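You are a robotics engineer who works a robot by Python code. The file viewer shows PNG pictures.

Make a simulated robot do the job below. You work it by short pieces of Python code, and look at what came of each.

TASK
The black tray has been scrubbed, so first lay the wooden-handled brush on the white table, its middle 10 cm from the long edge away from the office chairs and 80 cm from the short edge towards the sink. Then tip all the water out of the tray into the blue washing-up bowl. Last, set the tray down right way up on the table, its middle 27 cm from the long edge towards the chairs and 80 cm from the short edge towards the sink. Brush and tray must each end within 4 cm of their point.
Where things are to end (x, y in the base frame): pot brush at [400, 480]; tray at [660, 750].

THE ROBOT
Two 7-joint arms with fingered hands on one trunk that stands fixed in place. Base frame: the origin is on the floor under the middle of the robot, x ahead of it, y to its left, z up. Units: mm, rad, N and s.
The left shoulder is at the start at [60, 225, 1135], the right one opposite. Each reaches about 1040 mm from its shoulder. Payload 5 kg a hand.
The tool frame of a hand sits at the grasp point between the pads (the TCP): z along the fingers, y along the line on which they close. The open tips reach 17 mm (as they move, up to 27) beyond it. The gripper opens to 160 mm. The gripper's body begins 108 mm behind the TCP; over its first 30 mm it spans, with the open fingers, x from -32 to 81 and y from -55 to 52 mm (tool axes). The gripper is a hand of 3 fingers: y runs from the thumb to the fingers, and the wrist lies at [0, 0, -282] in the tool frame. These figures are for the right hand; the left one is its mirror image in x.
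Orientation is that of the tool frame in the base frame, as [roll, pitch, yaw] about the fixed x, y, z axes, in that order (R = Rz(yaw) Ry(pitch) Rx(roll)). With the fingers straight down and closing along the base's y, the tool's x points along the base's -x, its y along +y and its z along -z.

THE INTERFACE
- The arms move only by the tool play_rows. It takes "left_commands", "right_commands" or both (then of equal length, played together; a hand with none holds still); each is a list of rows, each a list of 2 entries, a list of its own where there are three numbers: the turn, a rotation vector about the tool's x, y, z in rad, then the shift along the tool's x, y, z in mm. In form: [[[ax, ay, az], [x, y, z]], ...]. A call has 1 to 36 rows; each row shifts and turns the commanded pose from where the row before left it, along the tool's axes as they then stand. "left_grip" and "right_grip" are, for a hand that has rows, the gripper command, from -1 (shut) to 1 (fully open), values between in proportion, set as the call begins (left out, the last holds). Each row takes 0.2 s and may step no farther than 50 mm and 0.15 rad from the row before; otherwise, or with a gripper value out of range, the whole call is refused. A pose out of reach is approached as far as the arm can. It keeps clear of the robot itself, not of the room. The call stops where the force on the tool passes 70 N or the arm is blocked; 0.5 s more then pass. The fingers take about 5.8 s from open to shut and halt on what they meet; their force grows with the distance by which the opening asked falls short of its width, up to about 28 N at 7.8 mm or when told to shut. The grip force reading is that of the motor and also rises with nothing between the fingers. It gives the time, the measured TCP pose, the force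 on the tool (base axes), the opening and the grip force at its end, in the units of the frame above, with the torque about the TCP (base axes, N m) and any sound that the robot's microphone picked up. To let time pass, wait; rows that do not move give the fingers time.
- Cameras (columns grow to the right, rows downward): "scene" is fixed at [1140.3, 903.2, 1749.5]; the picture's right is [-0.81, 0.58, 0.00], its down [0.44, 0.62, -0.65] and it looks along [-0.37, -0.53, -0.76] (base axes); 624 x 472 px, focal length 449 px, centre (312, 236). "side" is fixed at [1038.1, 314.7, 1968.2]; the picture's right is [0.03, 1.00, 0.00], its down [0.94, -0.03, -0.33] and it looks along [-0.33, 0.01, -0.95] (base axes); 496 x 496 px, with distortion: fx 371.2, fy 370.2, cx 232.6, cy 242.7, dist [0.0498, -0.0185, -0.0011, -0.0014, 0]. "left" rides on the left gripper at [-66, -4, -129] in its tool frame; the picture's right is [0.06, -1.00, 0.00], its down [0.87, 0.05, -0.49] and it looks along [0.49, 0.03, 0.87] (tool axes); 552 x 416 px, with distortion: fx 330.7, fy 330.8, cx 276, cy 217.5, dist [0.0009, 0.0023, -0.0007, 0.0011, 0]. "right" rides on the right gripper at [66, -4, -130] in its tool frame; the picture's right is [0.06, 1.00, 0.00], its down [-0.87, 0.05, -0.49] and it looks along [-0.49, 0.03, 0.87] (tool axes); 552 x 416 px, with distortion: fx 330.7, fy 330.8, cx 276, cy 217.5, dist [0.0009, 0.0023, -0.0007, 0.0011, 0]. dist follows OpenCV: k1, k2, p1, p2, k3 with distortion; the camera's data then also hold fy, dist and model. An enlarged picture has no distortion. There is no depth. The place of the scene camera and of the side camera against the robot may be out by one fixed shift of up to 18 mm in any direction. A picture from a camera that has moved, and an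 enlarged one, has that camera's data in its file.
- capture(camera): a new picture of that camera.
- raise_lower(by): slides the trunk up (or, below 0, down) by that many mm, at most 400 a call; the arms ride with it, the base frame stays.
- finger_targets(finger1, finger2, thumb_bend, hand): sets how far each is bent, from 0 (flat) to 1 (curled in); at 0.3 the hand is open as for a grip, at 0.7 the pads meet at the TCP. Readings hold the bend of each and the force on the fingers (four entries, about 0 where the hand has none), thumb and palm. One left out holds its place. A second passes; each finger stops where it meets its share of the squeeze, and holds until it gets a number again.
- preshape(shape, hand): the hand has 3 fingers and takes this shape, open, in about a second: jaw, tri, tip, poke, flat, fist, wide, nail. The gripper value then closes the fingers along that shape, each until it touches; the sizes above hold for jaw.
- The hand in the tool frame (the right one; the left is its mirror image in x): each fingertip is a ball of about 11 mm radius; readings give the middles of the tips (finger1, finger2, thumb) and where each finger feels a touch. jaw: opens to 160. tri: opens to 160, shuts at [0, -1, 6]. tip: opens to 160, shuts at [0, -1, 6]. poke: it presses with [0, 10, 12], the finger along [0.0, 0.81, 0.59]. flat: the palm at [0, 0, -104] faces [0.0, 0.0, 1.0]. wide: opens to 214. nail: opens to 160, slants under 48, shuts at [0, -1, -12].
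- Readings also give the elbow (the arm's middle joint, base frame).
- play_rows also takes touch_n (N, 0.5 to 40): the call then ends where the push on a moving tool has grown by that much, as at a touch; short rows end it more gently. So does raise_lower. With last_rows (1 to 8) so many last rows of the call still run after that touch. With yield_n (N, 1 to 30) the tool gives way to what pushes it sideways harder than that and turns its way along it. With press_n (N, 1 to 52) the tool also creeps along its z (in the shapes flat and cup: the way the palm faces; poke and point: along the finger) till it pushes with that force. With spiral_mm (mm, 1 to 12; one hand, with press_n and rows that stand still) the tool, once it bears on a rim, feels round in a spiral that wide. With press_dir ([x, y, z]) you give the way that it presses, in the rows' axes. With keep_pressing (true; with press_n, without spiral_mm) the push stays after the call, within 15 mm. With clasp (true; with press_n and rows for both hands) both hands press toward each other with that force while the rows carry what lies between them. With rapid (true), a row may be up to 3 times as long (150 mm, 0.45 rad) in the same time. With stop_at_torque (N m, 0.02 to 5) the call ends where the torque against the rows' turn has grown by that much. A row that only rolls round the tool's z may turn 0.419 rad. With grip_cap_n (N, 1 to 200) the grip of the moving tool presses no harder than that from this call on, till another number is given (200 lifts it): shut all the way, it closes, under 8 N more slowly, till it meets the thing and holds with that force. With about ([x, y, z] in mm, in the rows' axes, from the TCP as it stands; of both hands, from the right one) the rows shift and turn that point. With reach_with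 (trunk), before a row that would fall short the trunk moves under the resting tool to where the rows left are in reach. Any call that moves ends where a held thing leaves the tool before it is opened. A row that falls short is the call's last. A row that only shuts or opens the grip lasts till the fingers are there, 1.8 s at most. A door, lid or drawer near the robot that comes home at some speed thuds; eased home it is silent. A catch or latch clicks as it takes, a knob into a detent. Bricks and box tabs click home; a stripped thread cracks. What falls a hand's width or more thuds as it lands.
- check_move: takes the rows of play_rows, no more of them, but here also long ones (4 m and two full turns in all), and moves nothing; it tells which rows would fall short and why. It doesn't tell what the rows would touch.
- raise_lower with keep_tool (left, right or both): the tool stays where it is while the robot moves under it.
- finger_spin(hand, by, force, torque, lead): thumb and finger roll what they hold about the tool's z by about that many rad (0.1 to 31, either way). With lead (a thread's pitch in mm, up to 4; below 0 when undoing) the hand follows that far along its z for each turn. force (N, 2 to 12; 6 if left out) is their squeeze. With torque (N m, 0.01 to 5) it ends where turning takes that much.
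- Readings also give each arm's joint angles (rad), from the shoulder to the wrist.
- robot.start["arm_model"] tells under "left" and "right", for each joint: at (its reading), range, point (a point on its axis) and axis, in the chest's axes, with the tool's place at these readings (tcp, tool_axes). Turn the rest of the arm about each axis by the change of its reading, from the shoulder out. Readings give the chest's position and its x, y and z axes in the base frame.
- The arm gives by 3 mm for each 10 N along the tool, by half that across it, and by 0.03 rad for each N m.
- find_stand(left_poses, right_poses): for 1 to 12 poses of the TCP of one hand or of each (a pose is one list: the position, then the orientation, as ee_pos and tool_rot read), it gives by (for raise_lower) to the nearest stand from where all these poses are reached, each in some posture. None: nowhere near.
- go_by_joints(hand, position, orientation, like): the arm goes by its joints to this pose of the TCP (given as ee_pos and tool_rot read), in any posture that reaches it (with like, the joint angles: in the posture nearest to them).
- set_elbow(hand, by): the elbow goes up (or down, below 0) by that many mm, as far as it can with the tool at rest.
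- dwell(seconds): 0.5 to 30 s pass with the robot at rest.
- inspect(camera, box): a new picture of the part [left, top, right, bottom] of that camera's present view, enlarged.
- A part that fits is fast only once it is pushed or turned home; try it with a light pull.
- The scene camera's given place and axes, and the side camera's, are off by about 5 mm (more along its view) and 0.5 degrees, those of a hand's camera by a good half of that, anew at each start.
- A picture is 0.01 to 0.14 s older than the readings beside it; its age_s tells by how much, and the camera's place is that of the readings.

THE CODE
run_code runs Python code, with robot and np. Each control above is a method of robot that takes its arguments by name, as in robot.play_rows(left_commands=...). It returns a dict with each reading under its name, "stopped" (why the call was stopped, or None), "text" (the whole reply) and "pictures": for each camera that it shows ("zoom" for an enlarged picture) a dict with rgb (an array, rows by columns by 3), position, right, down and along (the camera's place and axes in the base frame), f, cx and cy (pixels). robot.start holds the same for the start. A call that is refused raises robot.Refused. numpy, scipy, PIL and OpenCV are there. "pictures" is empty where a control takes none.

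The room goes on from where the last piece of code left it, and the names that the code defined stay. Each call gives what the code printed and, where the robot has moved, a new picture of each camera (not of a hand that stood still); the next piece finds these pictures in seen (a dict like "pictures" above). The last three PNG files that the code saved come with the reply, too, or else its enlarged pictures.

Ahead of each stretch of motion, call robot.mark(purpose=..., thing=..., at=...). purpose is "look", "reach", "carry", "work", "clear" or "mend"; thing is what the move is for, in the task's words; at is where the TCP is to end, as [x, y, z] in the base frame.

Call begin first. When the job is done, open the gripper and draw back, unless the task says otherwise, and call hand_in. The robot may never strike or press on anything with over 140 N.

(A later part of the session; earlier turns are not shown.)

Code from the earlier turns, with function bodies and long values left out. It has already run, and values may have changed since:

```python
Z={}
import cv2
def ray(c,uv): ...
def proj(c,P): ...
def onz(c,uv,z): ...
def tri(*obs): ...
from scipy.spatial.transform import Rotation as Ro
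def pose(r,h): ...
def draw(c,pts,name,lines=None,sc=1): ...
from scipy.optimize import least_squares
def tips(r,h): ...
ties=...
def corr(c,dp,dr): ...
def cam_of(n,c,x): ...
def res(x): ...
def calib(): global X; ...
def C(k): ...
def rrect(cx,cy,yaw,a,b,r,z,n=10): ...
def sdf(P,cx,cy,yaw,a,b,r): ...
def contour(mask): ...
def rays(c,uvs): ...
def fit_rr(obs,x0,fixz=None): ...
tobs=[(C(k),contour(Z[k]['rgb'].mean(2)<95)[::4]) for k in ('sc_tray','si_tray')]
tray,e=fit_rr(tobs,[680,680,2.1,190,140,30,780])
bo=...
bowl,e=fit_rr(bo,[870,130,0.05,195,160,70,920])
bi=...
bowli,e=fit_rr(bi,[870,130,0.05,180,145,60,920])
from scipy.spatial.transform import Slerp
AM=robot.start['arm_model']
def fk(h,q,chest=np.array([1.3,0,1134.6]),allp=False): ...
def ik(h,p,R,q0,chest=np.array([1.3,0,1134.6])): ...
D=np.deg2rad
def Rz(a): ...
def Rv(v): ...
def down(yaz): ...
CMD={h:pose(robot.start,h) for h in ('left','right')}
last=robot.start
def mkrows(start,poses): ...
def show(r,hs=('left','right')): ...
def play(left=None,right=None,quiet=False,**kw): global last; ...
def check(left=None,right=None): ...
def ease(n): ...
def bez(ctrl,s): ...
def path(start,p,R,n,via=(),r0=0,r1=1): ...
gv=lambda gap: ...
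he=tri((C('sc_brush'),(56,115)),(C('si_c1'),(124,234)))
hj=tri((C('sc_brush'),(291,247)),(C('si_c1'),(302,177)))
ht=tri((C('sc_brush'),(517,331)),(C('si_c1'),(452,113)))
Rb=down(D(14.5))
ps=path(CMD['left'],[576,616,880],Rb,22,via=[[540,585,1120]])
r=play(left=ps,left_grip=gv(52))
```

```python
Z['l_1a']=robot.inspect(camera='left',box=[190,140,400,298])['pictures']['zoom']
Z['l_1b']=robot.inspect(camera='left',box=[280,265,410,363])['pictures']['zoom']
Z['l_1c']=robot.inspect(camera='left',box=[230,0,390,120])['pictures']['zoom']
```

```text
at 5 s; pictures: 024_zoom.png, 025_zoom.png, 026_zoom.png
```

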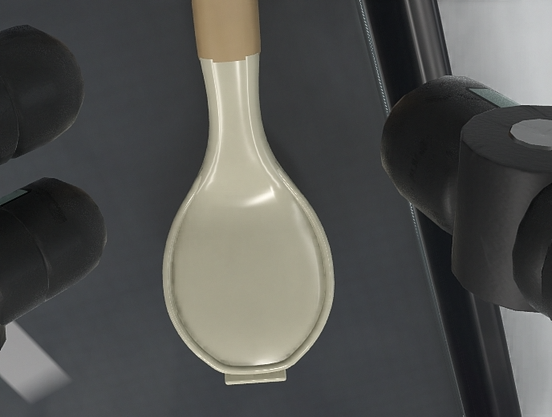

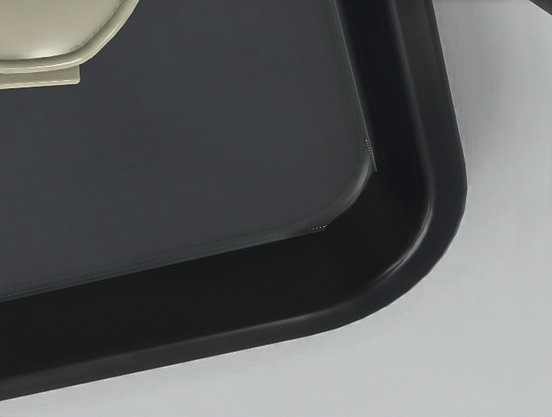

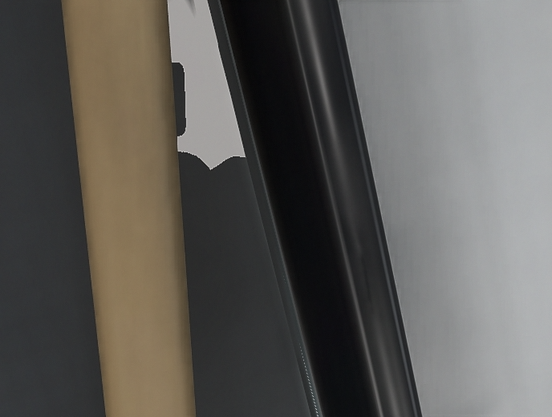

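```python
ties=ties[:3]+[[('scene',Z['sc_brush'],(508,346)),('side',Z['si_c1'],(459,125)),('left',Z['l_1a'],(225,383))],
[('scene',Z['sc_brush'],(527,315)),('side',Z['si_c1'],(448,100)),('left',Z['l_1a'],(286,380))],
[('side',Z['si_c2'],(145,71)),('left',Z['l_1b'],(376,169))],
[('side',Z['si_c2'],(176,77)),('left',Z['l_1b'],(329,227))],
[('scene',Z['sc_c2'],(380,359)),('side',Z['si_c2'],(415,388))],
[('scene',Z['sc_brush'],(54,113)),('side',Z['si_c1'],(121,235)),('right',Z['r_tr'],(545,172))]]
calib()
hj=tri((C('sc_brush'),(291,247)),(C('si_c1'),(302,177)),(C('l_1a'),(230,56)));print('join',hj)
he=tri((C('sc_brush'),(56,115)),(C('si_c1'),(124,234)));print(he)
def edgepts(k,th=95,step=6):
    c=contour(Z[k]['rgb'].mean(2)<th);H,W=Z[k]['rgb'].shape[:2]
    return c[(c[:,0]>2)&(c[:,0]<W-3)&(c[:,1]>2)&(c[:,1]<H-3)][::step]
e1=edgepts('l_1b');e1=e1[(e1[:,0]>200)|(e1[:,1]>200)]
tobs=[(C('sc_tray'),edgepts('sc_tray',85)),(C('si_tray'),edgepts('si_tray',70)),(C('l_1b'),e1),(C('l_1c'),[(338+83*t,416*t) for t in np.linspace(0,1,25)]),
(C('r_tr'),[(359,290),(359,262),(365,232),(380,202),(400,176),(425,152),(460,129),(500,111),(548,94)]*3)]
# rim as a tube of radius rho round a rounded rectangle
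def fit_tube(obs,x0,fix=None):
    rs=[rays(c,u) for c,u in obs];x0=np.array(x0,float)
    free=[i for i in range(8) if i not in (fix or [])]
    def f(y):
        x=x0.copy();x[free]=y;out=[]
        for o,d in rs:
            P=o+d*((x[6]-o[2])/d[:,2])[:,None];s=sdf(P,*x[:6])
            g=np.c_[sdf(P+[.01,0,0],*x[:6])-s,sdf(P+[0,.01,0],*x[:6])-s]/.01
            dn=(d[:,:2]*g).sum(1);out.append(s*np.abs(d[:,2])/np.hypot(dn,d[:,2])-x[7])
        return np.concatenate(out)
    s=least_squares(f,x0[free],loss='soft_l1');x=x0.copy();x[free]=s.x;return x,np.std(s.fun)
for rho in (2,4,5):
    TT,e=fit_tube(tobs,[640,690,2.069,200,148,45,770,rho],fix=[7]);print(TT,e)
TT,e=fit_tube(tobs,[640,690,2.069,200,148,45,770,4]);print(TT,e)
def uvz(P,T=None):
    T=TT if T is None else T
    d=np.array(P)[:2]-T[:2];return np.array([d@[np.cos(T[2]),np.sin(T[2])],d@[np.sin(T[2]),-np.cos(T[2])],P[2]])
for P in X[27:].reshape(-1,3)[5:]: print(uvz(P))
for uv in [(243,200),(255,200),(305,200),(338,200),(366,200),(378,200)]:
    print(uv,[uvz(onz(C('l_1c'),uv,z)).round(1) for z in (750,770,775)])
print('handle',[onz(C('l_1c'),uv,773) for uv in [(104,400),(193,400)]])
```

```text
3.1636076221336813 [[-3.917 -0.064  4.766]
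 [ 0.268 -1.44  -0.267]
 [-0.004 -0.003 -0.002]
 [-0.894  1.429  1.029]
 [ 0.004  0.    -0.002]
 [-0.928 -0.674  0.644]
 [ 0.001 -0.002 -0.001]
 [-0.139  0.506 -0.364]
 [-0.     0.    -0.   ]] [[865.403 127.426 754.213]
 [961.01   57.372 753.371]
 [987.488  94.417 754.07 ]
 [553.361 722.69  807.067]
 [535.966 717.999 806.966]
 [442.66  778.148 750.884]
 [450.302 794.691 756.008]
 [652.724 909.127 748.27 ]
 [603.284 514.942 763.004]]
join (array([570.9, 630.7, 773.1]), [1.4, 0.9, 2.2])
(array([602.6, 516.3, 762.1]), [0.4, 0.4])
[641.074 690.253   2.068 202.181 149.7    45.643 767.737   2.   ] 1.1039328764756307
[640.924 690.187   2.068 200.168 147.604  43.721 767.007   4.   ] 1.1047666749039216
[640.848 690.148   2.068 199.179 146.56   42.751 766.624   5.   ] 1.120239162536974
[641.042 690.241   2.068 201.727 149.232  45.22  767.582   2.445] 1.1010547071674002
[ 171.866 -132.458  750.884]
[ 182.763 -117.853  756.008]
[186.828 114.642 748.27 ]
[-136.081 -116.779  763.004]
(243, 200) [array([ -76.9, -127. ,  750. ]), array([ -78.5, -126.1,  770. ]), array([ -78.9, -125.9,  775. ])]
(255, 200) [array([ -76.1, -129.4,  750. ]), array([ -77.8, -128.3,  770. ]), array([ -78.2, -128. ,  775. ])]
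(305, 200) [array([ -73. , -139.2,  750. ]), array([ -74.9, -137.4,  770. ]), array([ -75.4, -136.9,  775. ])]
(338, 200) [array([ -71. , -145.7,  750. ]), array([ -73.1, -143.3,  770. ]), array([ -73.6, -142.7,  775. ])]
(366, 200) [array([ -69.2, -151.2,  750. ]), array([ -71.4, -148.4,  770. ]), array([ -72. , -147.7,  775. ])]
(378, 200) [array([ -68.5, -153.5,  750. ]), array([ -70.7, -150.6,  770. ]), array([ -71.3, -149.8,  775. ])]
handle [array([587.392, 602.023, 773.   ]), array([569.627, 598.625, 773.   ])]
at 5 s; pictures: none, as the robot has not moved
```

```python
ps=path(CMD['left'],[576.5,618,776],Rb,8)
r=play(left=ps,left_grip=gv(40),quiet=True)
show(r,['left'])
if not r['stopped'] and abs(r['left_force'][2])<3:
    r=play(left=[CMD['left']],left_grip=-1,grip_cap_n=16)
```

```text
t 7.0 stopped None chest [1.4, -0.0, 1134.7]
left pos [575.4 615.3 776.7] err [-1.1 -2.7  0.7] rerr [-0.002  0.001  0.   ] F [-0.5, -0.3, -0.8] T [0.01, -0.01, -0.03] gap 40.4 grip 0.1
   ff [0.0, 0.1, 0.1, 0.0, 0.0, 0.1] tips [[-15.9, 29.9, 6.2], [15.2, 30.3, 5.3], [-0.3, -32.5, 5.3]] q [0.654, 0.876, 0.005, 1.286, -0.641, 0.935, -0.396] elbow [327.1, 494.8, 1277.6]
   left joints allow a turn about the tool's z of [2.793, -4.538]
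t 8.7 stopped None chest [1.4, 0.1, 1134.6]
left pos [575.4 615.5 776.3] err [-1.1 -2.5  0.3] rerr [-0.002  0.001  0.   ] F [1.2, 0.5, 0.7] T [0.0, -0.04, -0.01] gap 15.9 grip 16.3
   ff [6.5, 6.4, 0.0, 0.0, 13.1, 0.0] tips [[-16.2, 16.4, 6.1], [15.9, 16.4, 6.1], [0.2, -20.4, 3.5]] q [0.656, 0.876, 0.005, 1.286, -0.641, 0.934, -0.396] elbow [327.1, 494.8, 1277.6]
   left_mean force [0.02, 0.26, 0.16]
   left_touch [[-14.7, 10.2, 5.7], [15.3, 8.9, 6.0], [-0.5, -10.5, 4.2]]
   right_mean force [0.03, -0.01, 0.07]
   left joints allow a turn about the tool's z of [2.793, -4.538]
at 9 s; pictures: scene, left, side
```

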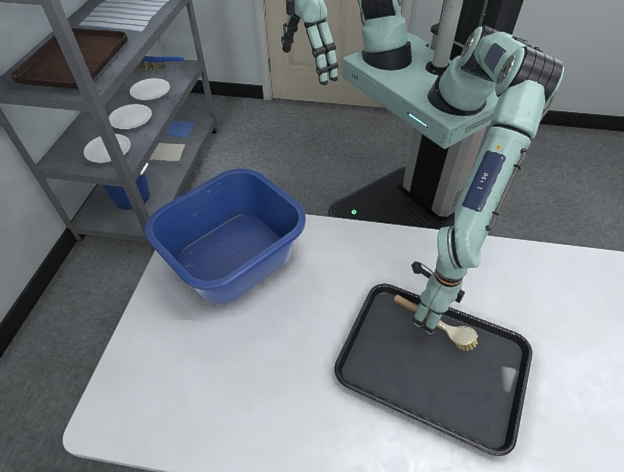

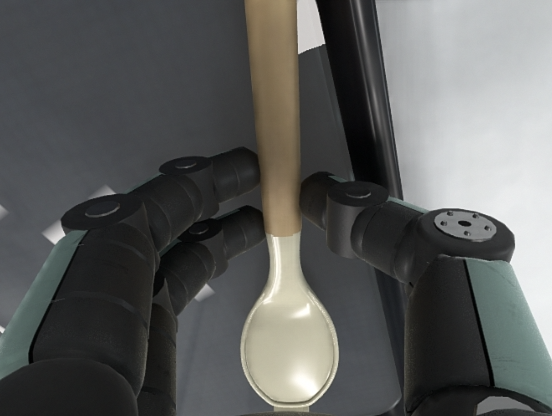

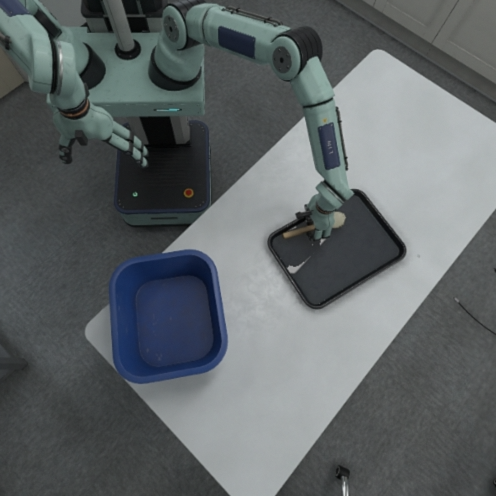

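```python
def sync():
    for h in ('left','right'): CMD[h]=pose(last,h)
sync()
robot.mark(purpose='carry',thing='wooden-handled brush',at=[398,477,773])
p0=CMD['left'][0]
ps=path(CMD['left'],[398,477,786],Rb,18,via=[p0+[0,0,70],p0+[0,0,100],[398,477,890]])
print(np.array([p for p,R in ps]).round(0))
r=play(left=ps)
```

```text
[[575. 615. 779.]
 [575. 615. 787.]
 [575. 615. 800.]
 [573. 613. 816.]
 [566. 608. 834.]
 [552. 597. 848.]
 [534. 583. 857.]
 [514. 568. 861.]
 [494. 552. 862.]
 [473. 536. 860.]
 [453. 520. 855.]
 [435. 506. 847.]
 [420. 494. 836.]
 [408. 485. 823.]
 [402. 480. 809.]
 [399. 478. 797.]
 [398. 477. 789.]
 [398. 477. 786.]]
t 12.6 stopped None chest [1.4, 0.1, 1134.7]
left pos [397.  478.2 784.4] err [-1.   1.2 -1.6] rerr [-0.002  0.001  0.   ] F [-0.6, -0.1, -0.4] T [0.0, -0.03, 0.04] gap 16.0 grip 15.3
   ff [7.4, 7.1, 0.0, 0.1, 14.4, 0.0] tips [[-16.2, 16.4, 6.1], [15.9, 16.4, 6.1], [0.2, -20.4, 3.5]] q [0.485, 0.546, -0.208, 2.159, -0.719, 0.33, 0.115] elbow [268.9, 448.1, 1397.1]
   left_touch [[-14.7, 8.4, 5.7], [14.9, 8.8, 5.9], [-0.3, -11.4, 3.6]]
   left joints allow a turn about the tool's z of [3.491, -4.887]
at 13 s; pictures: scene, left, side
```

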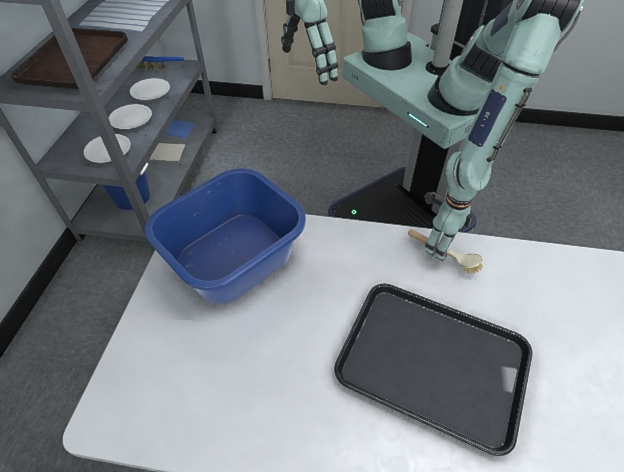

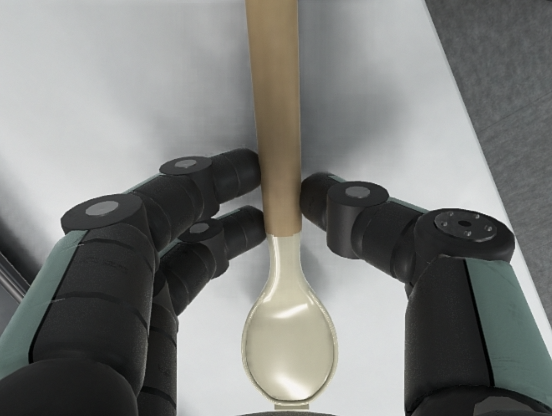

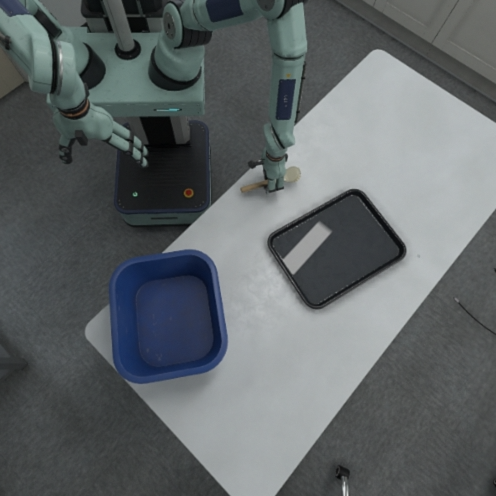

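```python
sync()
p0,R0=CMD['left']
ps=[(p0+[0,0,-2*(i+1)],R0) for i in range(9)]
r=play(left=ps,touch_n=2.0)
```

```text
t 14.8 stopped stopped in row 8 (left hand): the force on the tool changed by as much as was asked; the commanded pose now lies on the row's line, as far along as the tool got chest [1.4, -0.0, 1134.6]
left pos [399.5 479.  772.4] err [2.5 0.8 6. ] rerr [ 0.002 -0.002  0.   ] F [0.1, 0.0, 0.6] T [0.0, -0.02, -0.02] gap 16.0 grip 16.4
   ff [7.4, 7.4, 0.0, 0.1, 14.8, 0.1] tips [[-16.2, 16.4, 6.1], [15.9, 16.4, 6.1], [0.2, -20.4, 3.5]] q [0.482, 0.579, -0.223, 2.149, -0.721, 0.298, 0.134] elbow [279.9, 450.6, 1386.7]
   left_touch [[-14.4, 8.3, 6.2], [15.1, 8.2, 6.3], [-0.5, -10.8, 4.9]]
   left joints allow a turn about the tool's z of [3.491, -4.887]
   stopped in row 8 (left hand) the force on the tool changed by as much as was asked; the commanded pose now lies on the row's line, as far along as the tool got
at 15 s; pictures: scene, left, side
```

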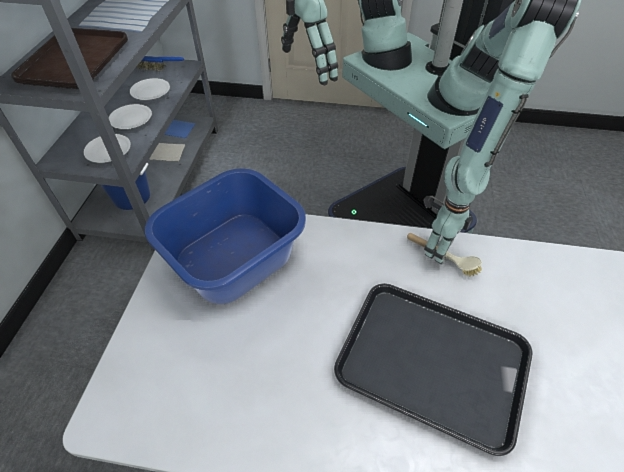

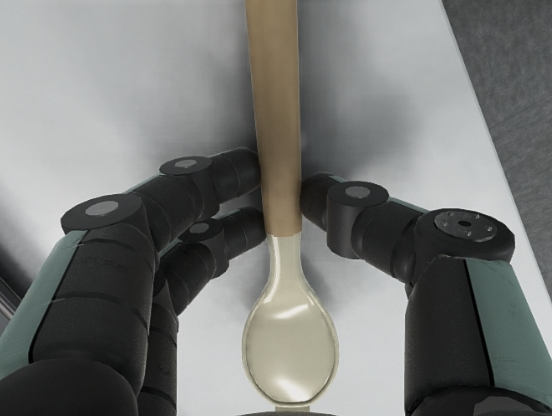

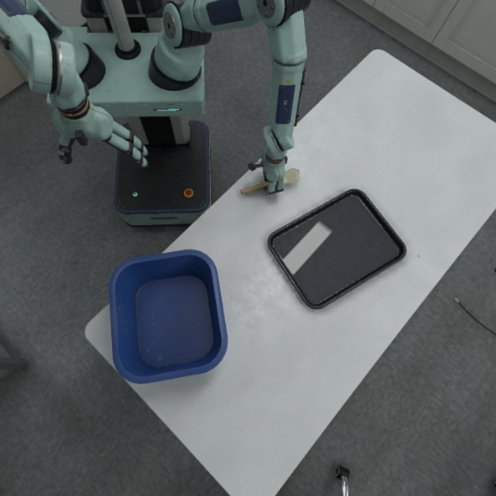

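```python
sync()
robot.mark(purpose='clear',thing='wooden-handled brush',at=[400,479,850])
r=play(left=[CMD['left']],left_grip=gv(42),quiet=True);show(r,['left'])
def axes(az): return np.array([np.cos(az),np.sin(az),0]),np.array([np.sin(az),-np.cos(az),0])
def grip_pose(c,az,side,lean,dv=0,zt=765,du=194,along=0):
    # side -1: near short rim, +1: far short rim; lean: wrist outward; along: wrist towards the robot
    u,v=axes(az)
    R=Rv(-u*along)@Rv(v*(-side*lean))@down(az)
    tip=np.r_[c[:2],0]+side*du*u+dv*v+[0,0,zt]
    return tip-5.5*R[:,2],R
def P6(pr): return [*map(float,pr[0]),*map(float,Ro.from_matrix(pr[1]).as_euler('xyz'))]
SH={'left':np.array([61.3,224.7,1134.7]),'right':np.array([61.3,-224.9,1134.7])}
def wd(h,pr): return round(float(np.linalg.norm(pr[0]-282*pr[1][:,2]-SH[h])),1)
qq=np.array(AM['right']['at'])
ds=[]
for q4 in np.linspace(0.04,1.2,13):
    qq[3]=q4;P,Rt,pts=fk('right',qq,allp=True);ds.append((round(q4,2),round(np.linalg.norm(pts[5]-pts[1]),1)))
print(ds)
for c,az in [((641,690),118.5),((615,510),90),((605,508),94),((605,525),94)]:
    gr=grip_pose(np.array(c),D(az),-1,D(12));gl=grip_pose(np.array(c),D(az),1,D(7))
    print(c,az,wd('right',gr),wd('left',gl),gr[0]-282*gr[1][:,2])
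    check(right=[gr]);check(left=[gl])
    print(robot.find_stand(left_poses=[P6(gl)],right_poses=[P6(gr)])['text'])
```

```text
t 16.1 stopped None chest [1.4, 0.1, 1134.7]
left pos [399.4 479.  772.2] err [-0.1  0.  -0.2] rerr [-0.001  0.002 -0.   ] F [0.0, 0.9, 0.0] T [0.02, 0.0, 0.0] gap 42.0 grip 0.1
   ff [0.0, 0.0, 0.0, 0.0, 0.0, 0.0] tips [[-15.2, 31.4, 6.1], [15.6, 30.9, 7.0], [-0.5, -32.2, 4.4]] q [0.483, 0.581, -0.222, 2.149, -0.719, 0.298, 0.133] elbow [279.9, 450.6, 1386.7]
   left_mean force [-0.15, -0.11, 0.6]
   right_mean force [0.1, 0.0, 0.11]
   left joints allow a turn about the tool's z of [3.491, -4.887]
[(np.float64(0.04), np.float64(756.4)), (np.float64(0.14), np.float64(758.5)), (np.float64(0.23), np.float64(758.9)), (np.float64(0.33), np.float64(757.5)), (np.float64(0.43), np.float64(754.4)), (np.float64(0.52), np.float64(749.5)), (np.float64(0.62), np.float64(742.8)), (np.float64(0.72), np.float64(734.5)), (np.float64(0.81), np.float64(724.4)), (np.float64(0.91), np.float64(712.6)), (np.float64(1.01), np.float64(699.2)), (np.float64(1.1), np.float64(684.2)), (np.float64(1.2), np.float64(667.6))]
(641, 690) 118.5 988.8 820.2 [ 762.091  466.979 1046.217]
right hand would fall short: row 1 (row 1: the arm is stretched; short by 333.0 mm and 0.262 rad; no clear posture reaches the last pose from here; with reach_with the robot looks for a place from which the rows are in reach)
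right fingertips at the last pose, as now bent (base frame): [[679.0, 589.0, 781.0], [705.0, 603.0, 781.0], [777.0, 439.0, 746.0]]
left hand would fall short: row 1 (row 1: the arm is stretched; short by 63.0 mm and 0.279 rad; no clear posture reaches the last pose from here; it does with the tool turned by [0.506, -0.14, 0.052] rad about the base axes; with reach_with the robot looks for a place from which the rows are in reach)
left fingertips at the last pose, as now bent (base frame): [[546.0, 893.0, 762.0], [519.0, 879.0, 761.0], [563.0, 830.0, 771.0]]
by: None
(615, 510) 90 738.8 760.4 [ 615.     256.225 1046.217]
every row is in reach
right fingertips at the last pose, as now bent (base frame): [[600.0, 403.0, 782.0], [630.0, 403.0, 782.0], [615.0, 225.0, 746.0]]
every row is in reach
left fingertips at the last pose, as now bent (base frame): [[629.0, 733.0, 762.0], [599.0, 733.0, 761.0], [614.0, 670.0, 770.0]]
by: None
(605, 508) 94 743.7 739.9 [ 622.702  254.844 1046.217]
every row is in reach
right fingertips at the last pose, as now bent (base frame): [[598.0, 401.0, 782.0], [628.0, 403.0, 782.0], [625.0, 224.0, 746.0]]
every row is in reach
left fingertips at the last pose, as now bent (base frame): [[603.0, 732.0, 762.0], [573.0, 730.0, 761.0], [592.0, 667.0, 770.0]]
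by: None
(605, 525) 94 754.8 751.8 [ 622.702  271.844 1046.217]
every row is in reach
right fingertips at the last pose, as now bent (base frame): [[598.0, 418.0, 782.0], [628.0, 420.0, 782.0], [625.0, 241.0, 746.0]]
every row is in reach
left fingertips at the last pose, as now bent (base frame): [[603.0, 749.0, 762.0], [573.0, 747.0, 761.0], [592.0, 685.0, 770.0]]
by: None
at 16 s; pictures: scene, left, side
```

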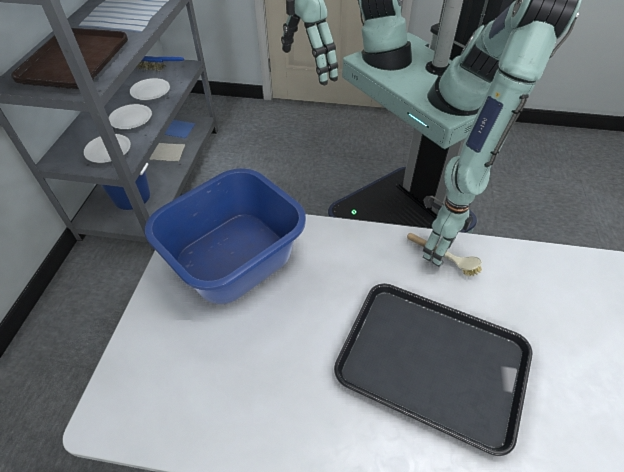

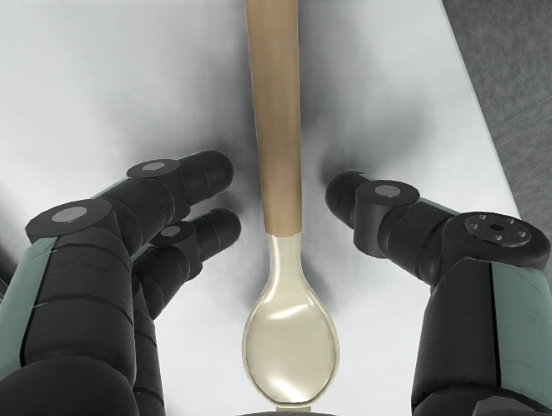

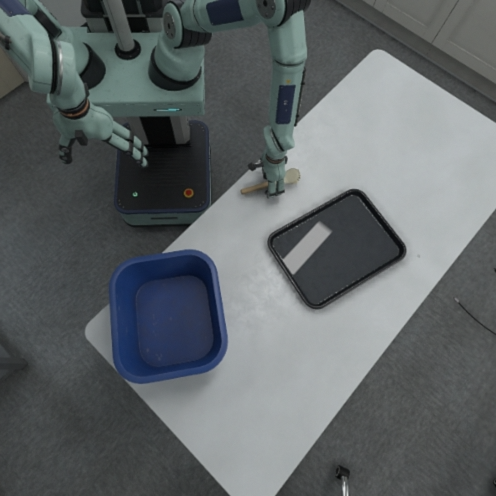

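```python
sync()
g1=grip_pose(TT[:2],TT[2],-1,D(9),along=D(2))
print(g1[0],wd('left',g1))
robot.mark(purpose='reach',thing='black tray',at=g1[0].round().tolist())
p0=CMD['left'][0];pe=g1[0]+[0,0,24]
ps=path(CMD['left'],pe,g1[1],24,via=[p0+[0,0,100],p0+[0,0,130],pe+[0,0,130]],r0=0.12,r1=0.95)
print(np.array([p for p,R in ps]).round(0)[::2],max(np.linalg.norm(a) for a,b in mkrows(CMD['left'],ps)))
check(left=ps)
```

```text
[733.793 518.87  770.429] 734.5
[[399. 479. 774.]
 [400. 479. 792.]
 [403. 479. 823.]
 [425. 482. 858.]
 [470. 487. 879.]
 [523. 494. 887.]
 [579. 500. 887.]
 [633. 507. 879.]
 [680. 512. 863.]
 [715. 517. 840.]
 [731. 519. 814.]
 [734. 519. 797.]] 0.13692811799708443
every row is in reach
left fingertips at the last pose, as now bent (base frame): [[731.0, 552.0, 795.0], [704.0, 538.0, 793.0], [748.0, 490.0, 785.0]]
at 16 s; pictures: scene, side
```

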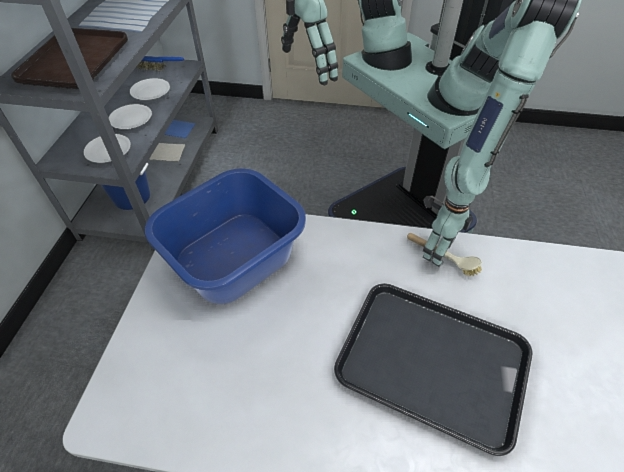

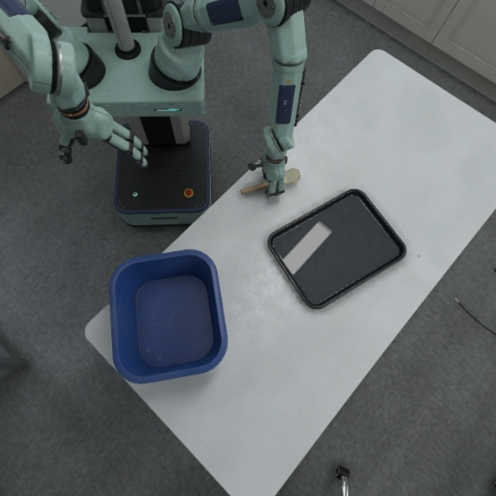

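```python
r=play(left=ps)
Z['l_2']=robot.inspect(camera='left',box=[160,110,410,298])['pictures']['zoom']
def tray_lines(T):
    return [rrect(T[0],T[1],T[2],204,151.6,47.6,767.6),rrect(T[0],T[1],T[2],191.5,139,35,770.5),rrect(T[0],T[1],T[2],181,128.5,25,753)]
draw(C('l_2'),tips(r,'left'),'a.png',tray_lines(TT),2)
```

```text
t 21.4 stopped None chest [1.4, 0.1, 1134.7]
left pos [732.6 518.3 795.1] err [-1.2 -0.6  0.7] rerr [ 0.005  0.002 -0.002] F [-0.5, 0.2, 0.7] T [0.01, 0.02, 0.03] gap 41.6 grip 0.2
   ff [0.0, 0.0, 0.0, 0.0, 0.1, 0.0] tips [[-15.2, 31.4, 6.1], [15.6, 30.9, 7.0], [-0.5, -32.2, 4.4]] q [0.185, 1.222, -0.51, 0.756, -0.372, 1.262, 1.393] elbow [439.0, 347.8, 1202.6]
   left joints allow a turn about the tool's z of [4.538, -1.92]
at 21 s; pictures: scene, left, side, a.png
```

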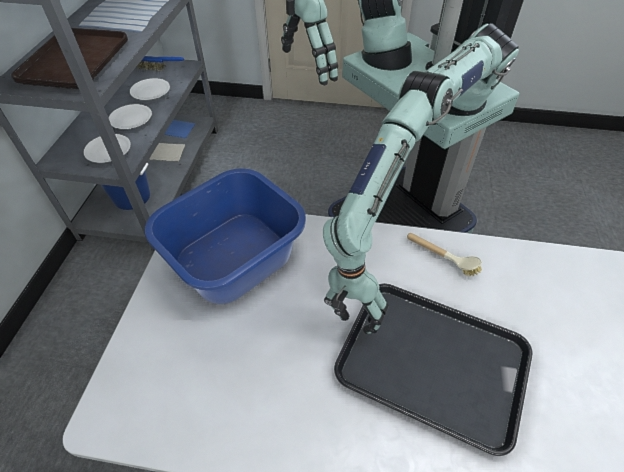

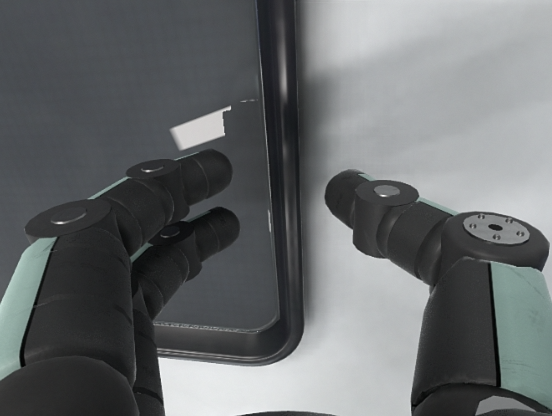

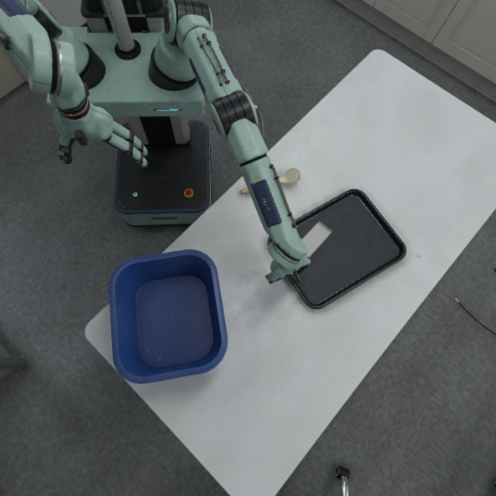

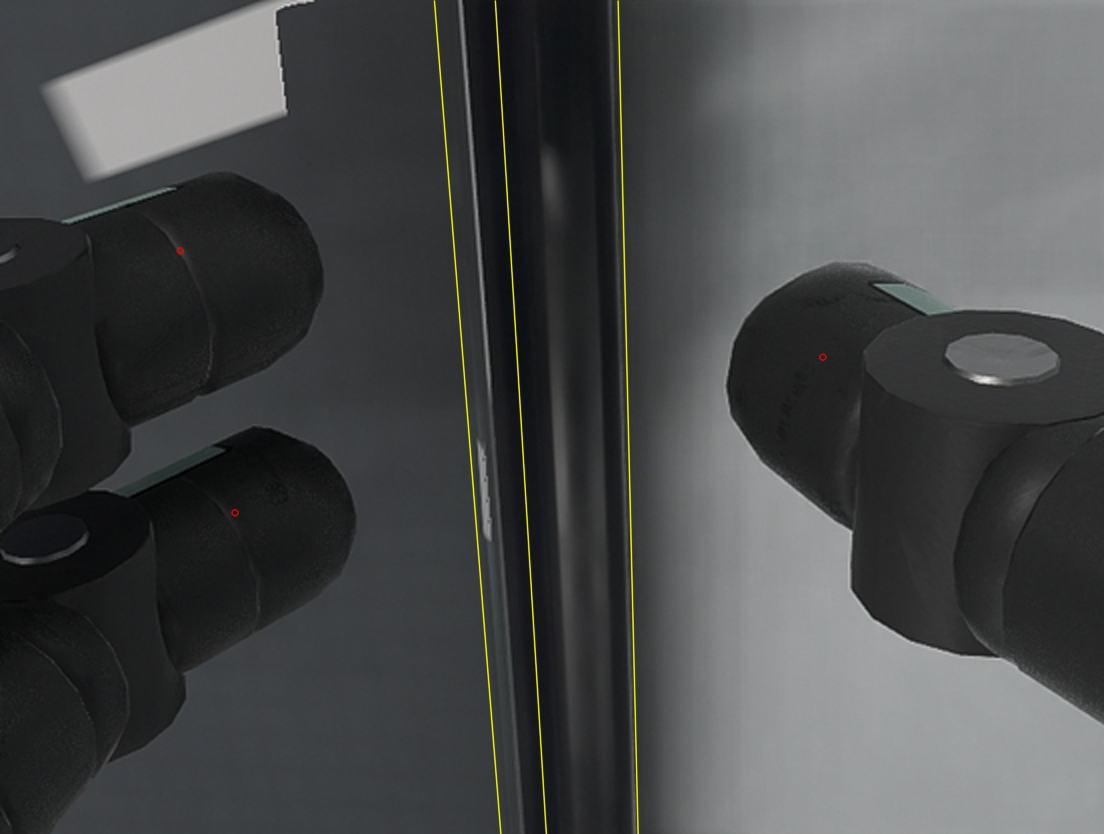

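```python
sync()
g1=grip_pose(TT[:2],TT[2],-1,D(9),along=D(2),du=196)
p0=CMD['left'][0]
zs=[790,785,780,777,774.5,772.5,771,769.5,768,766.5,765,763.5,762]
ps=[(np.r_[p0[:2]+(g1[0]-p0)[:2]*min(1,(i+1)/3),z],g1[1]) for i,z in enumerate(zs)]
r=play(left=ps,touch_n=2.5)
print([uvz(t).round(1) for t in tips(r,'left')])
```

```text
t 23.5 stopped stopped in row 8 (left hand): the force on the tool changed by as much as was asked; the commanded pose now lies on the row's line, as far along as the tool got chest [1.3, -0.1, 1134.6]
left pos [735.4 516.  774. ] err [ 0.7 -1.1 12. ] rerr [-0.001 -0.007  0.005] F [-1.3, -0.3, 2.1] T [-0.04, 0.0, 0.03] gap 41.9 grip 0.0
   ff [0.0, 0.1, 0.0, 0.0, 1.3, 0.0] tips [[-15.2, 31.4, 6.1], [15.6, 30.9, 7.0], [-0.5, -32.2, 4.4]] q [0.202, 1.26, -0.503, 0.724, -0.356, 1.244, 1.408] elbow [441.3, 346.6, 1186.6]
   left_touch [None, None, [6.6, -36.3, 17.4]]
   left joints allow a turn about the tool's z of [4.538, -1.745]
   stopped in row 8 (left hand) the force on the tool changed by as much as was asked; the commanded pose now lies on the row's line, as far along as the tool got
[array([-166.1,   14.9,  773.4]), array([-166.6,  -15.8,  771.2]), array([-229.3,    0.9,  764.8])]
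at 24 s; pictures: scene, left, side
```

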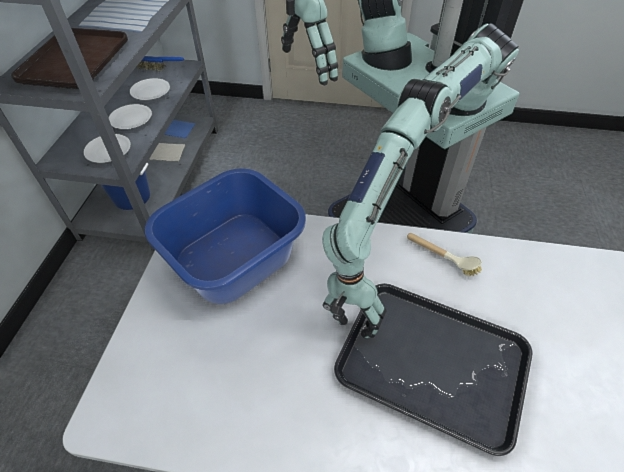

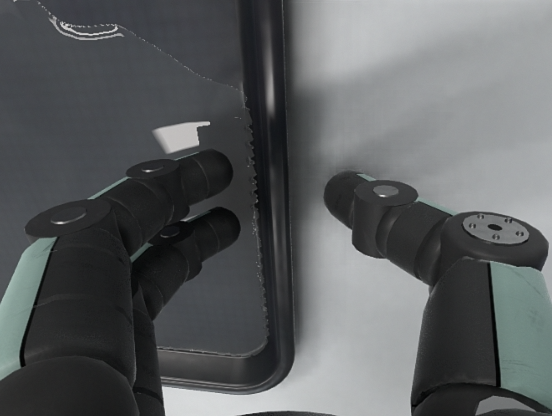

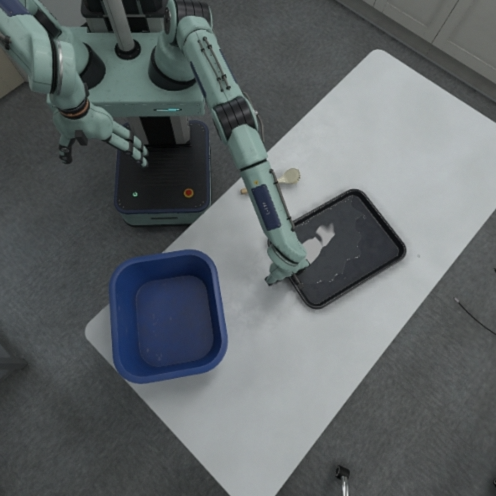

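```python
Z['sc_t2']=robot.inspect(camera='scene',box=[325,270,545,465])['pictures']['zoom']
sync()
p0,R0=CMD['left'];u,v=axes(TT[2])
ps=[(p0+[0,0,-dz]+u*dz*0.4,R0) for dz in (0.3,0.8,1.3,1.8,2.3,2.3,2.3,2.3,2.3,2.3)]
r=play(left=ps,left_grip=-1,grip_cap_n=200)
def touches(r,h):
    p,R=pose(r,h);return [None if t is None else p+R@np.array(t) for t in r.get(h+'_touch',[])]
print([uvz(t).round(1) for t in tips(r,'left')],[None if t is None else uvz(t).round(1) for t in touches(r,'left')])
Z['l_3']=robot.inspect(camera='left',box=[160,110,410,298])['pictures']['zoom']
Z['sc_g3']=robot.inspect(camera='scene',box=[305,280,409,359])['pictures']['zoom']
```

```text
t 27.5 stopped None chest [1.3, -0.1, 1134.7]
left pos [734.2 516.1 773.8] err [-0.8 -0.7  2.1] rerr [ 0.004  0.    -0.001] F [-0.4, 0.3, 3.0] T [0.05, 0.04, -0.01] gap 10.1 grip 27.9
   ff [13.2, 11.9, 0.0, 0.0, 24.7, 0.0] tips [[-15.2, 12.4, 6.3], [14.9, 13.7, 4.6], [0.0, -14.1, 3.9]] q [0.204, 1.262, -0.504, 0.724, -0.356, 1.243, 1.41] elbow [440.8, 347.0, 1182.8]
   left_mean force [0.07, -0.16, 2.96]
   left_touch [[-15.1, 6.2, 8.0], [14.8, 6.3, 7.5], [-0.1, -6.9, 6.6]]
   right_mean force [-0.12, 0.05, -0.16]
   left joints allow a turn about the tool's z of [4.538, -1.745]
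[array([-184.2,   14.2,  770.2]), array([-183.3,  -16. ,  770.8]), array([-210.8,   -0.8,  767.8])] [array([-190. ,   14.2,  767.5]), array([-190.2,  -15.7,  766.8]), array([-203.3,   -0.7,  766.2])]
at 28 s; pictures: scene, left, side, 055_zoom.png, 057_zoom.png, 058_zoom.png
```

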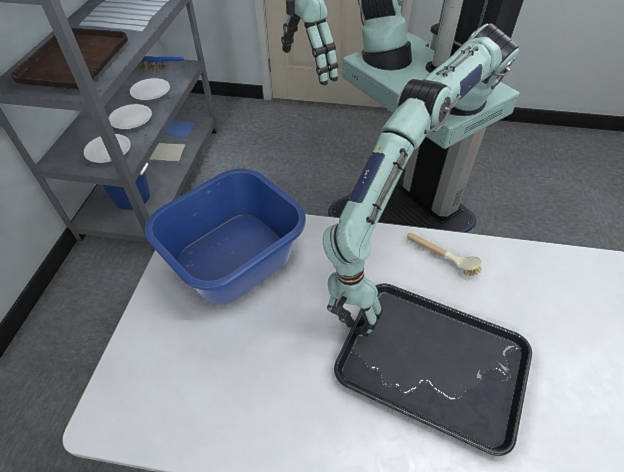

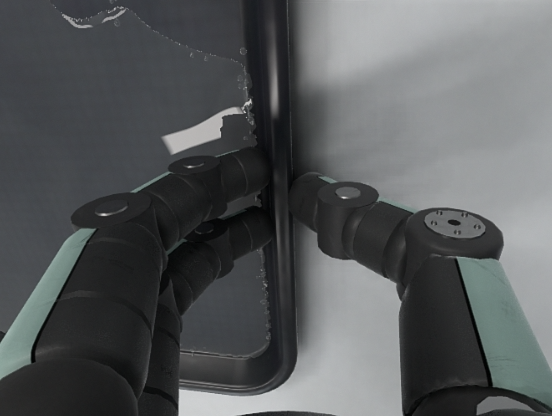

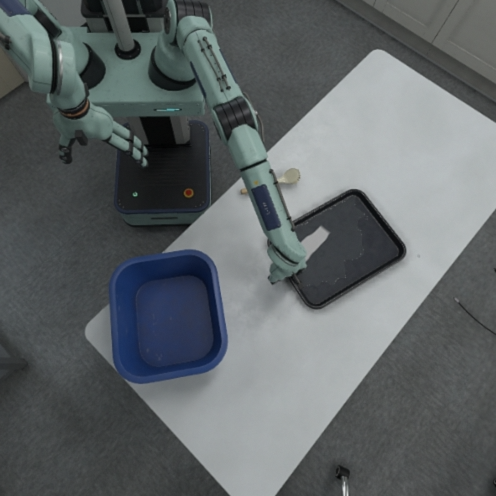

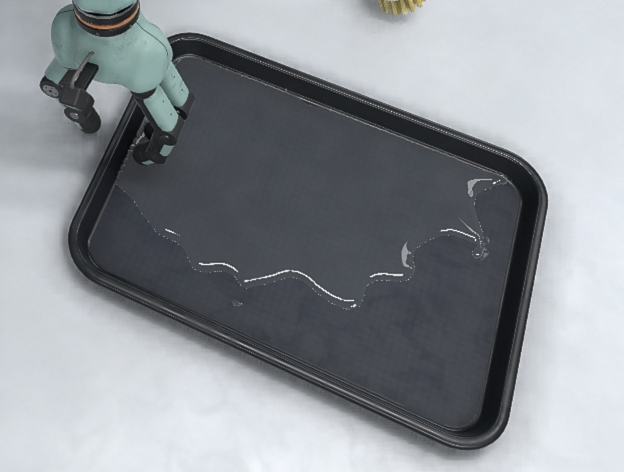

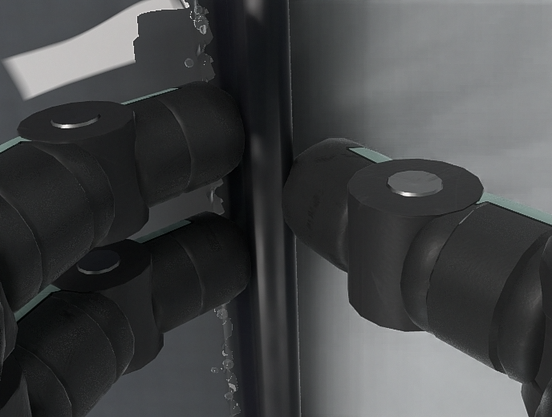

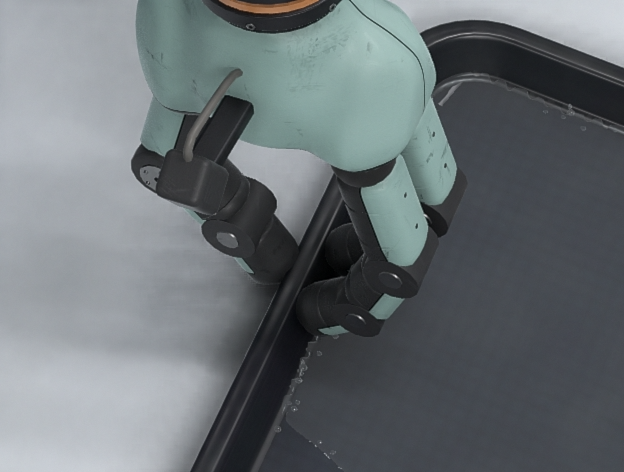

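```python
sync()
p0,R0=CMD['left'];az0=TT[2]
goal=np.array([605,508,0])-196*axes(D(94))[0];goal[2]=p0[2]
robot.mark(purpose='work',thing='black tray',at=goal.round().tolist())
dvec=goal-p0;S=np.linalg.norm(dvec);daz=np.arctan2(-dvec[1],-dvec[0])
L=S/np.log(np.tan((az0-daz)/2)/np.tan((D(94)-daz)/2));print(S,L)
def pull(s):
    az=daz+2*np.arctan(np.tan((az0-daz)/2)*np.exp(-s/L))
    return p0+dvec*s/S+[0,0,min(1.5,s/5)],Rz(az-az0)@R0
ps=[pull(s*S*0.8) for s in ease(26)]
r=play(left=ps)
Z['sc_t4']=robot.inspect(camera='scene',box=[270,205,500,379])['pictures']['zoom']
Z['si_t4']=robot.inspect(camera='side',box=[205,145,375,315])['pictures']['zoom']
```

```text
234.1127956788149 384.0812655859493
t 33.6 stopped None chest [1.6, -0.0, 1134.7]
left pos [641.6 354.  773.5] err [-0.2  0.8 -1.8] rerr [-0.004  0.004 -0.002] F [0.2, -0.1, 0.3] T [0.0, 0.0, 0.0] gap 9.5 grip 28.2
   ff [11.8, 10.9, 0.0, 0.1, 23.4, 0.0] tips [[-15.2, 12.4, 6.3], [15.2, 14.7, 5.9], [0.0, -14.1, 3.9]] q [-0.141, 0.991, -0.501, 1.574, -0.33, 0.642, 1.555] elbow [412.4, 263.6, 1323.0]
   left_touch [[-14.8, 4.6, 7.3], [15.5, 5.7, 8.5], [0.2, -6.9, 5.3]]
   left joints allow a turn about the tool's z of [5.061, -2.094]
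at 34 s; pictures: scene, left, side, 061_zoom.png, 062_zoom.png
```

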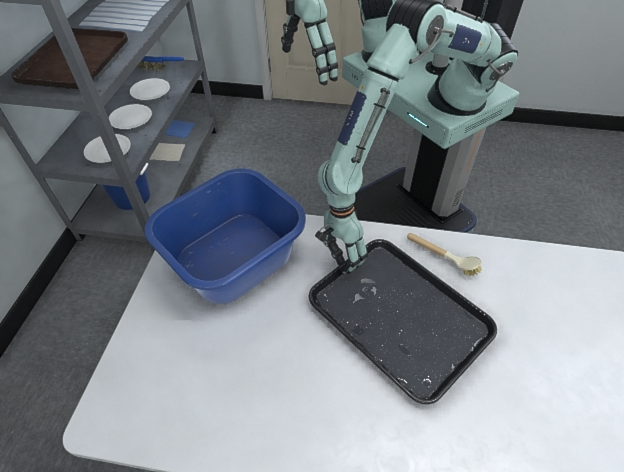

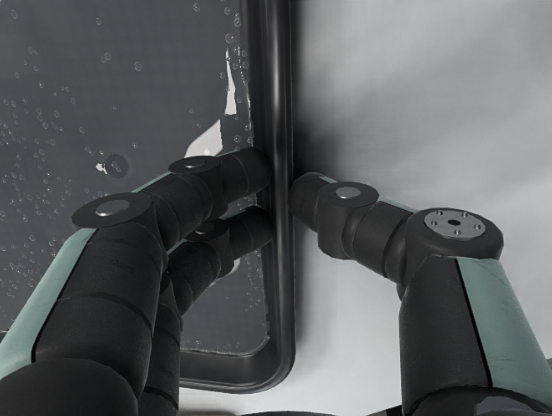

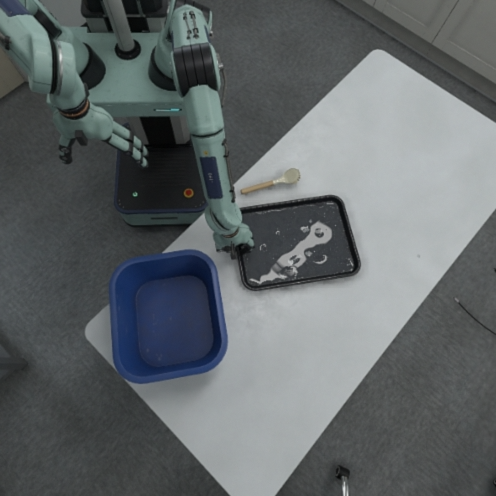

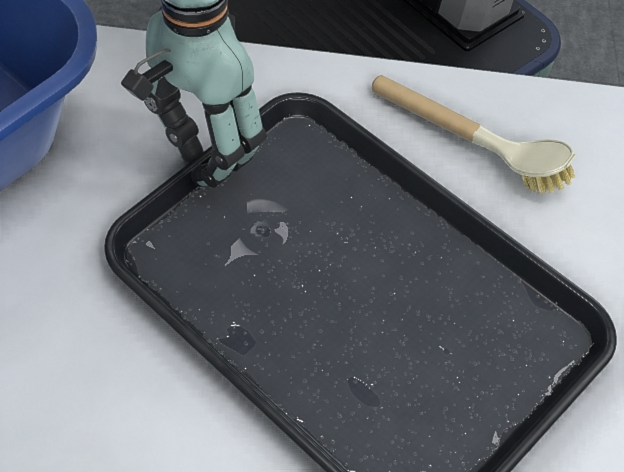

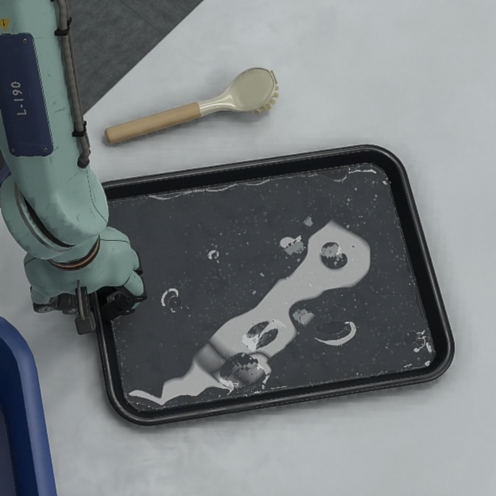

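```python
from scipy.ndimage import map_coordinates,gaussian_filter
def fit_tray(keys,guess,rng=14,name=None):
    T=TT.copy();T[:3]=guess
    for it in range(3):
        obs=[]
        for k in keys:
            c=C(k);g=gaussian_filter(c['rgb'].astype(float).mean(2),0.7);H,W=g.shape
            A=rrect(T[0],T[1],T[2],204,151.6,47.6,767.6,n=6)
            pts=[];
            for a,b in zip(A[:-1],A[1:]):
                l=np.linalg.norm(b-a)
                if l<1e-3: continue
                n=np.cross((b-a)/l,[0,0,1])
                for t in np.arange(0,l,10):
                    P=a+(b-a)*t/l;s=np.linspace(-rng,rng,113);q=proj(c,P+s[:,None]*n)
                    if q.min()<2 or q[:,0].max()>W-3 or q[:,1].max()>H-3: continue
                    pr=map_coordinates(g,[q[:,1],q[:,0]],order=1);d=pr[6:]-pr[:-6];i=np.argmax(d)
                    if d[i]>25 and pr[max(i-5,0)]<75: pts.append(q[i+3])
            if pts: obs.append((c,np.array(pts)))
        T,e=fit_tube(obs,T,fix=[3,4,5,6,7]);rng=max(5,rng/2)
    if name:
        for i,k in enumerate(keys): draw(C(k),None,name+str(i)+'.png',tray_lines(T)[:1])
    print('tray',T[:2],np.rad2deg(T[2]),e,[len(o[1]) for o in obs]);return T
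az=az0+Ro.from_matrix(CMD['left'][1]@R0.T).as_rotvec()[2]
cg=CMD['left'][0]+196*axes(az)[0];print(cg,np.rad2deg(az))
T4=fit_tray(['sc_t4','si_t4'],[cg[0],cg[1],az],name='f')
bh=tri((C('sc_t4'),(377,84)),(C('si_t4'),(108,137)));bt=tri((C('sc_t4'),(570,160)),(C('si_t4'),(276,78)));print('brush',bh,bt,(bh[0]+bt[0])/2)
print('camera corner',tri((C('sc_t4'),(122,82)),(C('si_t4'),(80,333))))
```

```text
[614.29  547.265 775.3  ] 98.06182634978488
tray [616.896 549.048] 96.92395889592524 0.36071219904176693 [20, 3]
brush (array([420.6, 376.8, 759.1]), [0.4, 0.4]) (array([373.1, 582.5, 809.3]), [0.5, 0.5]) [396.85 479.65 784.2 ]
camera corner (array([723.5, 330.4, 926.7]), [0.1, 0.1])
at 34 s; pictures: f0.png, f1.png
```

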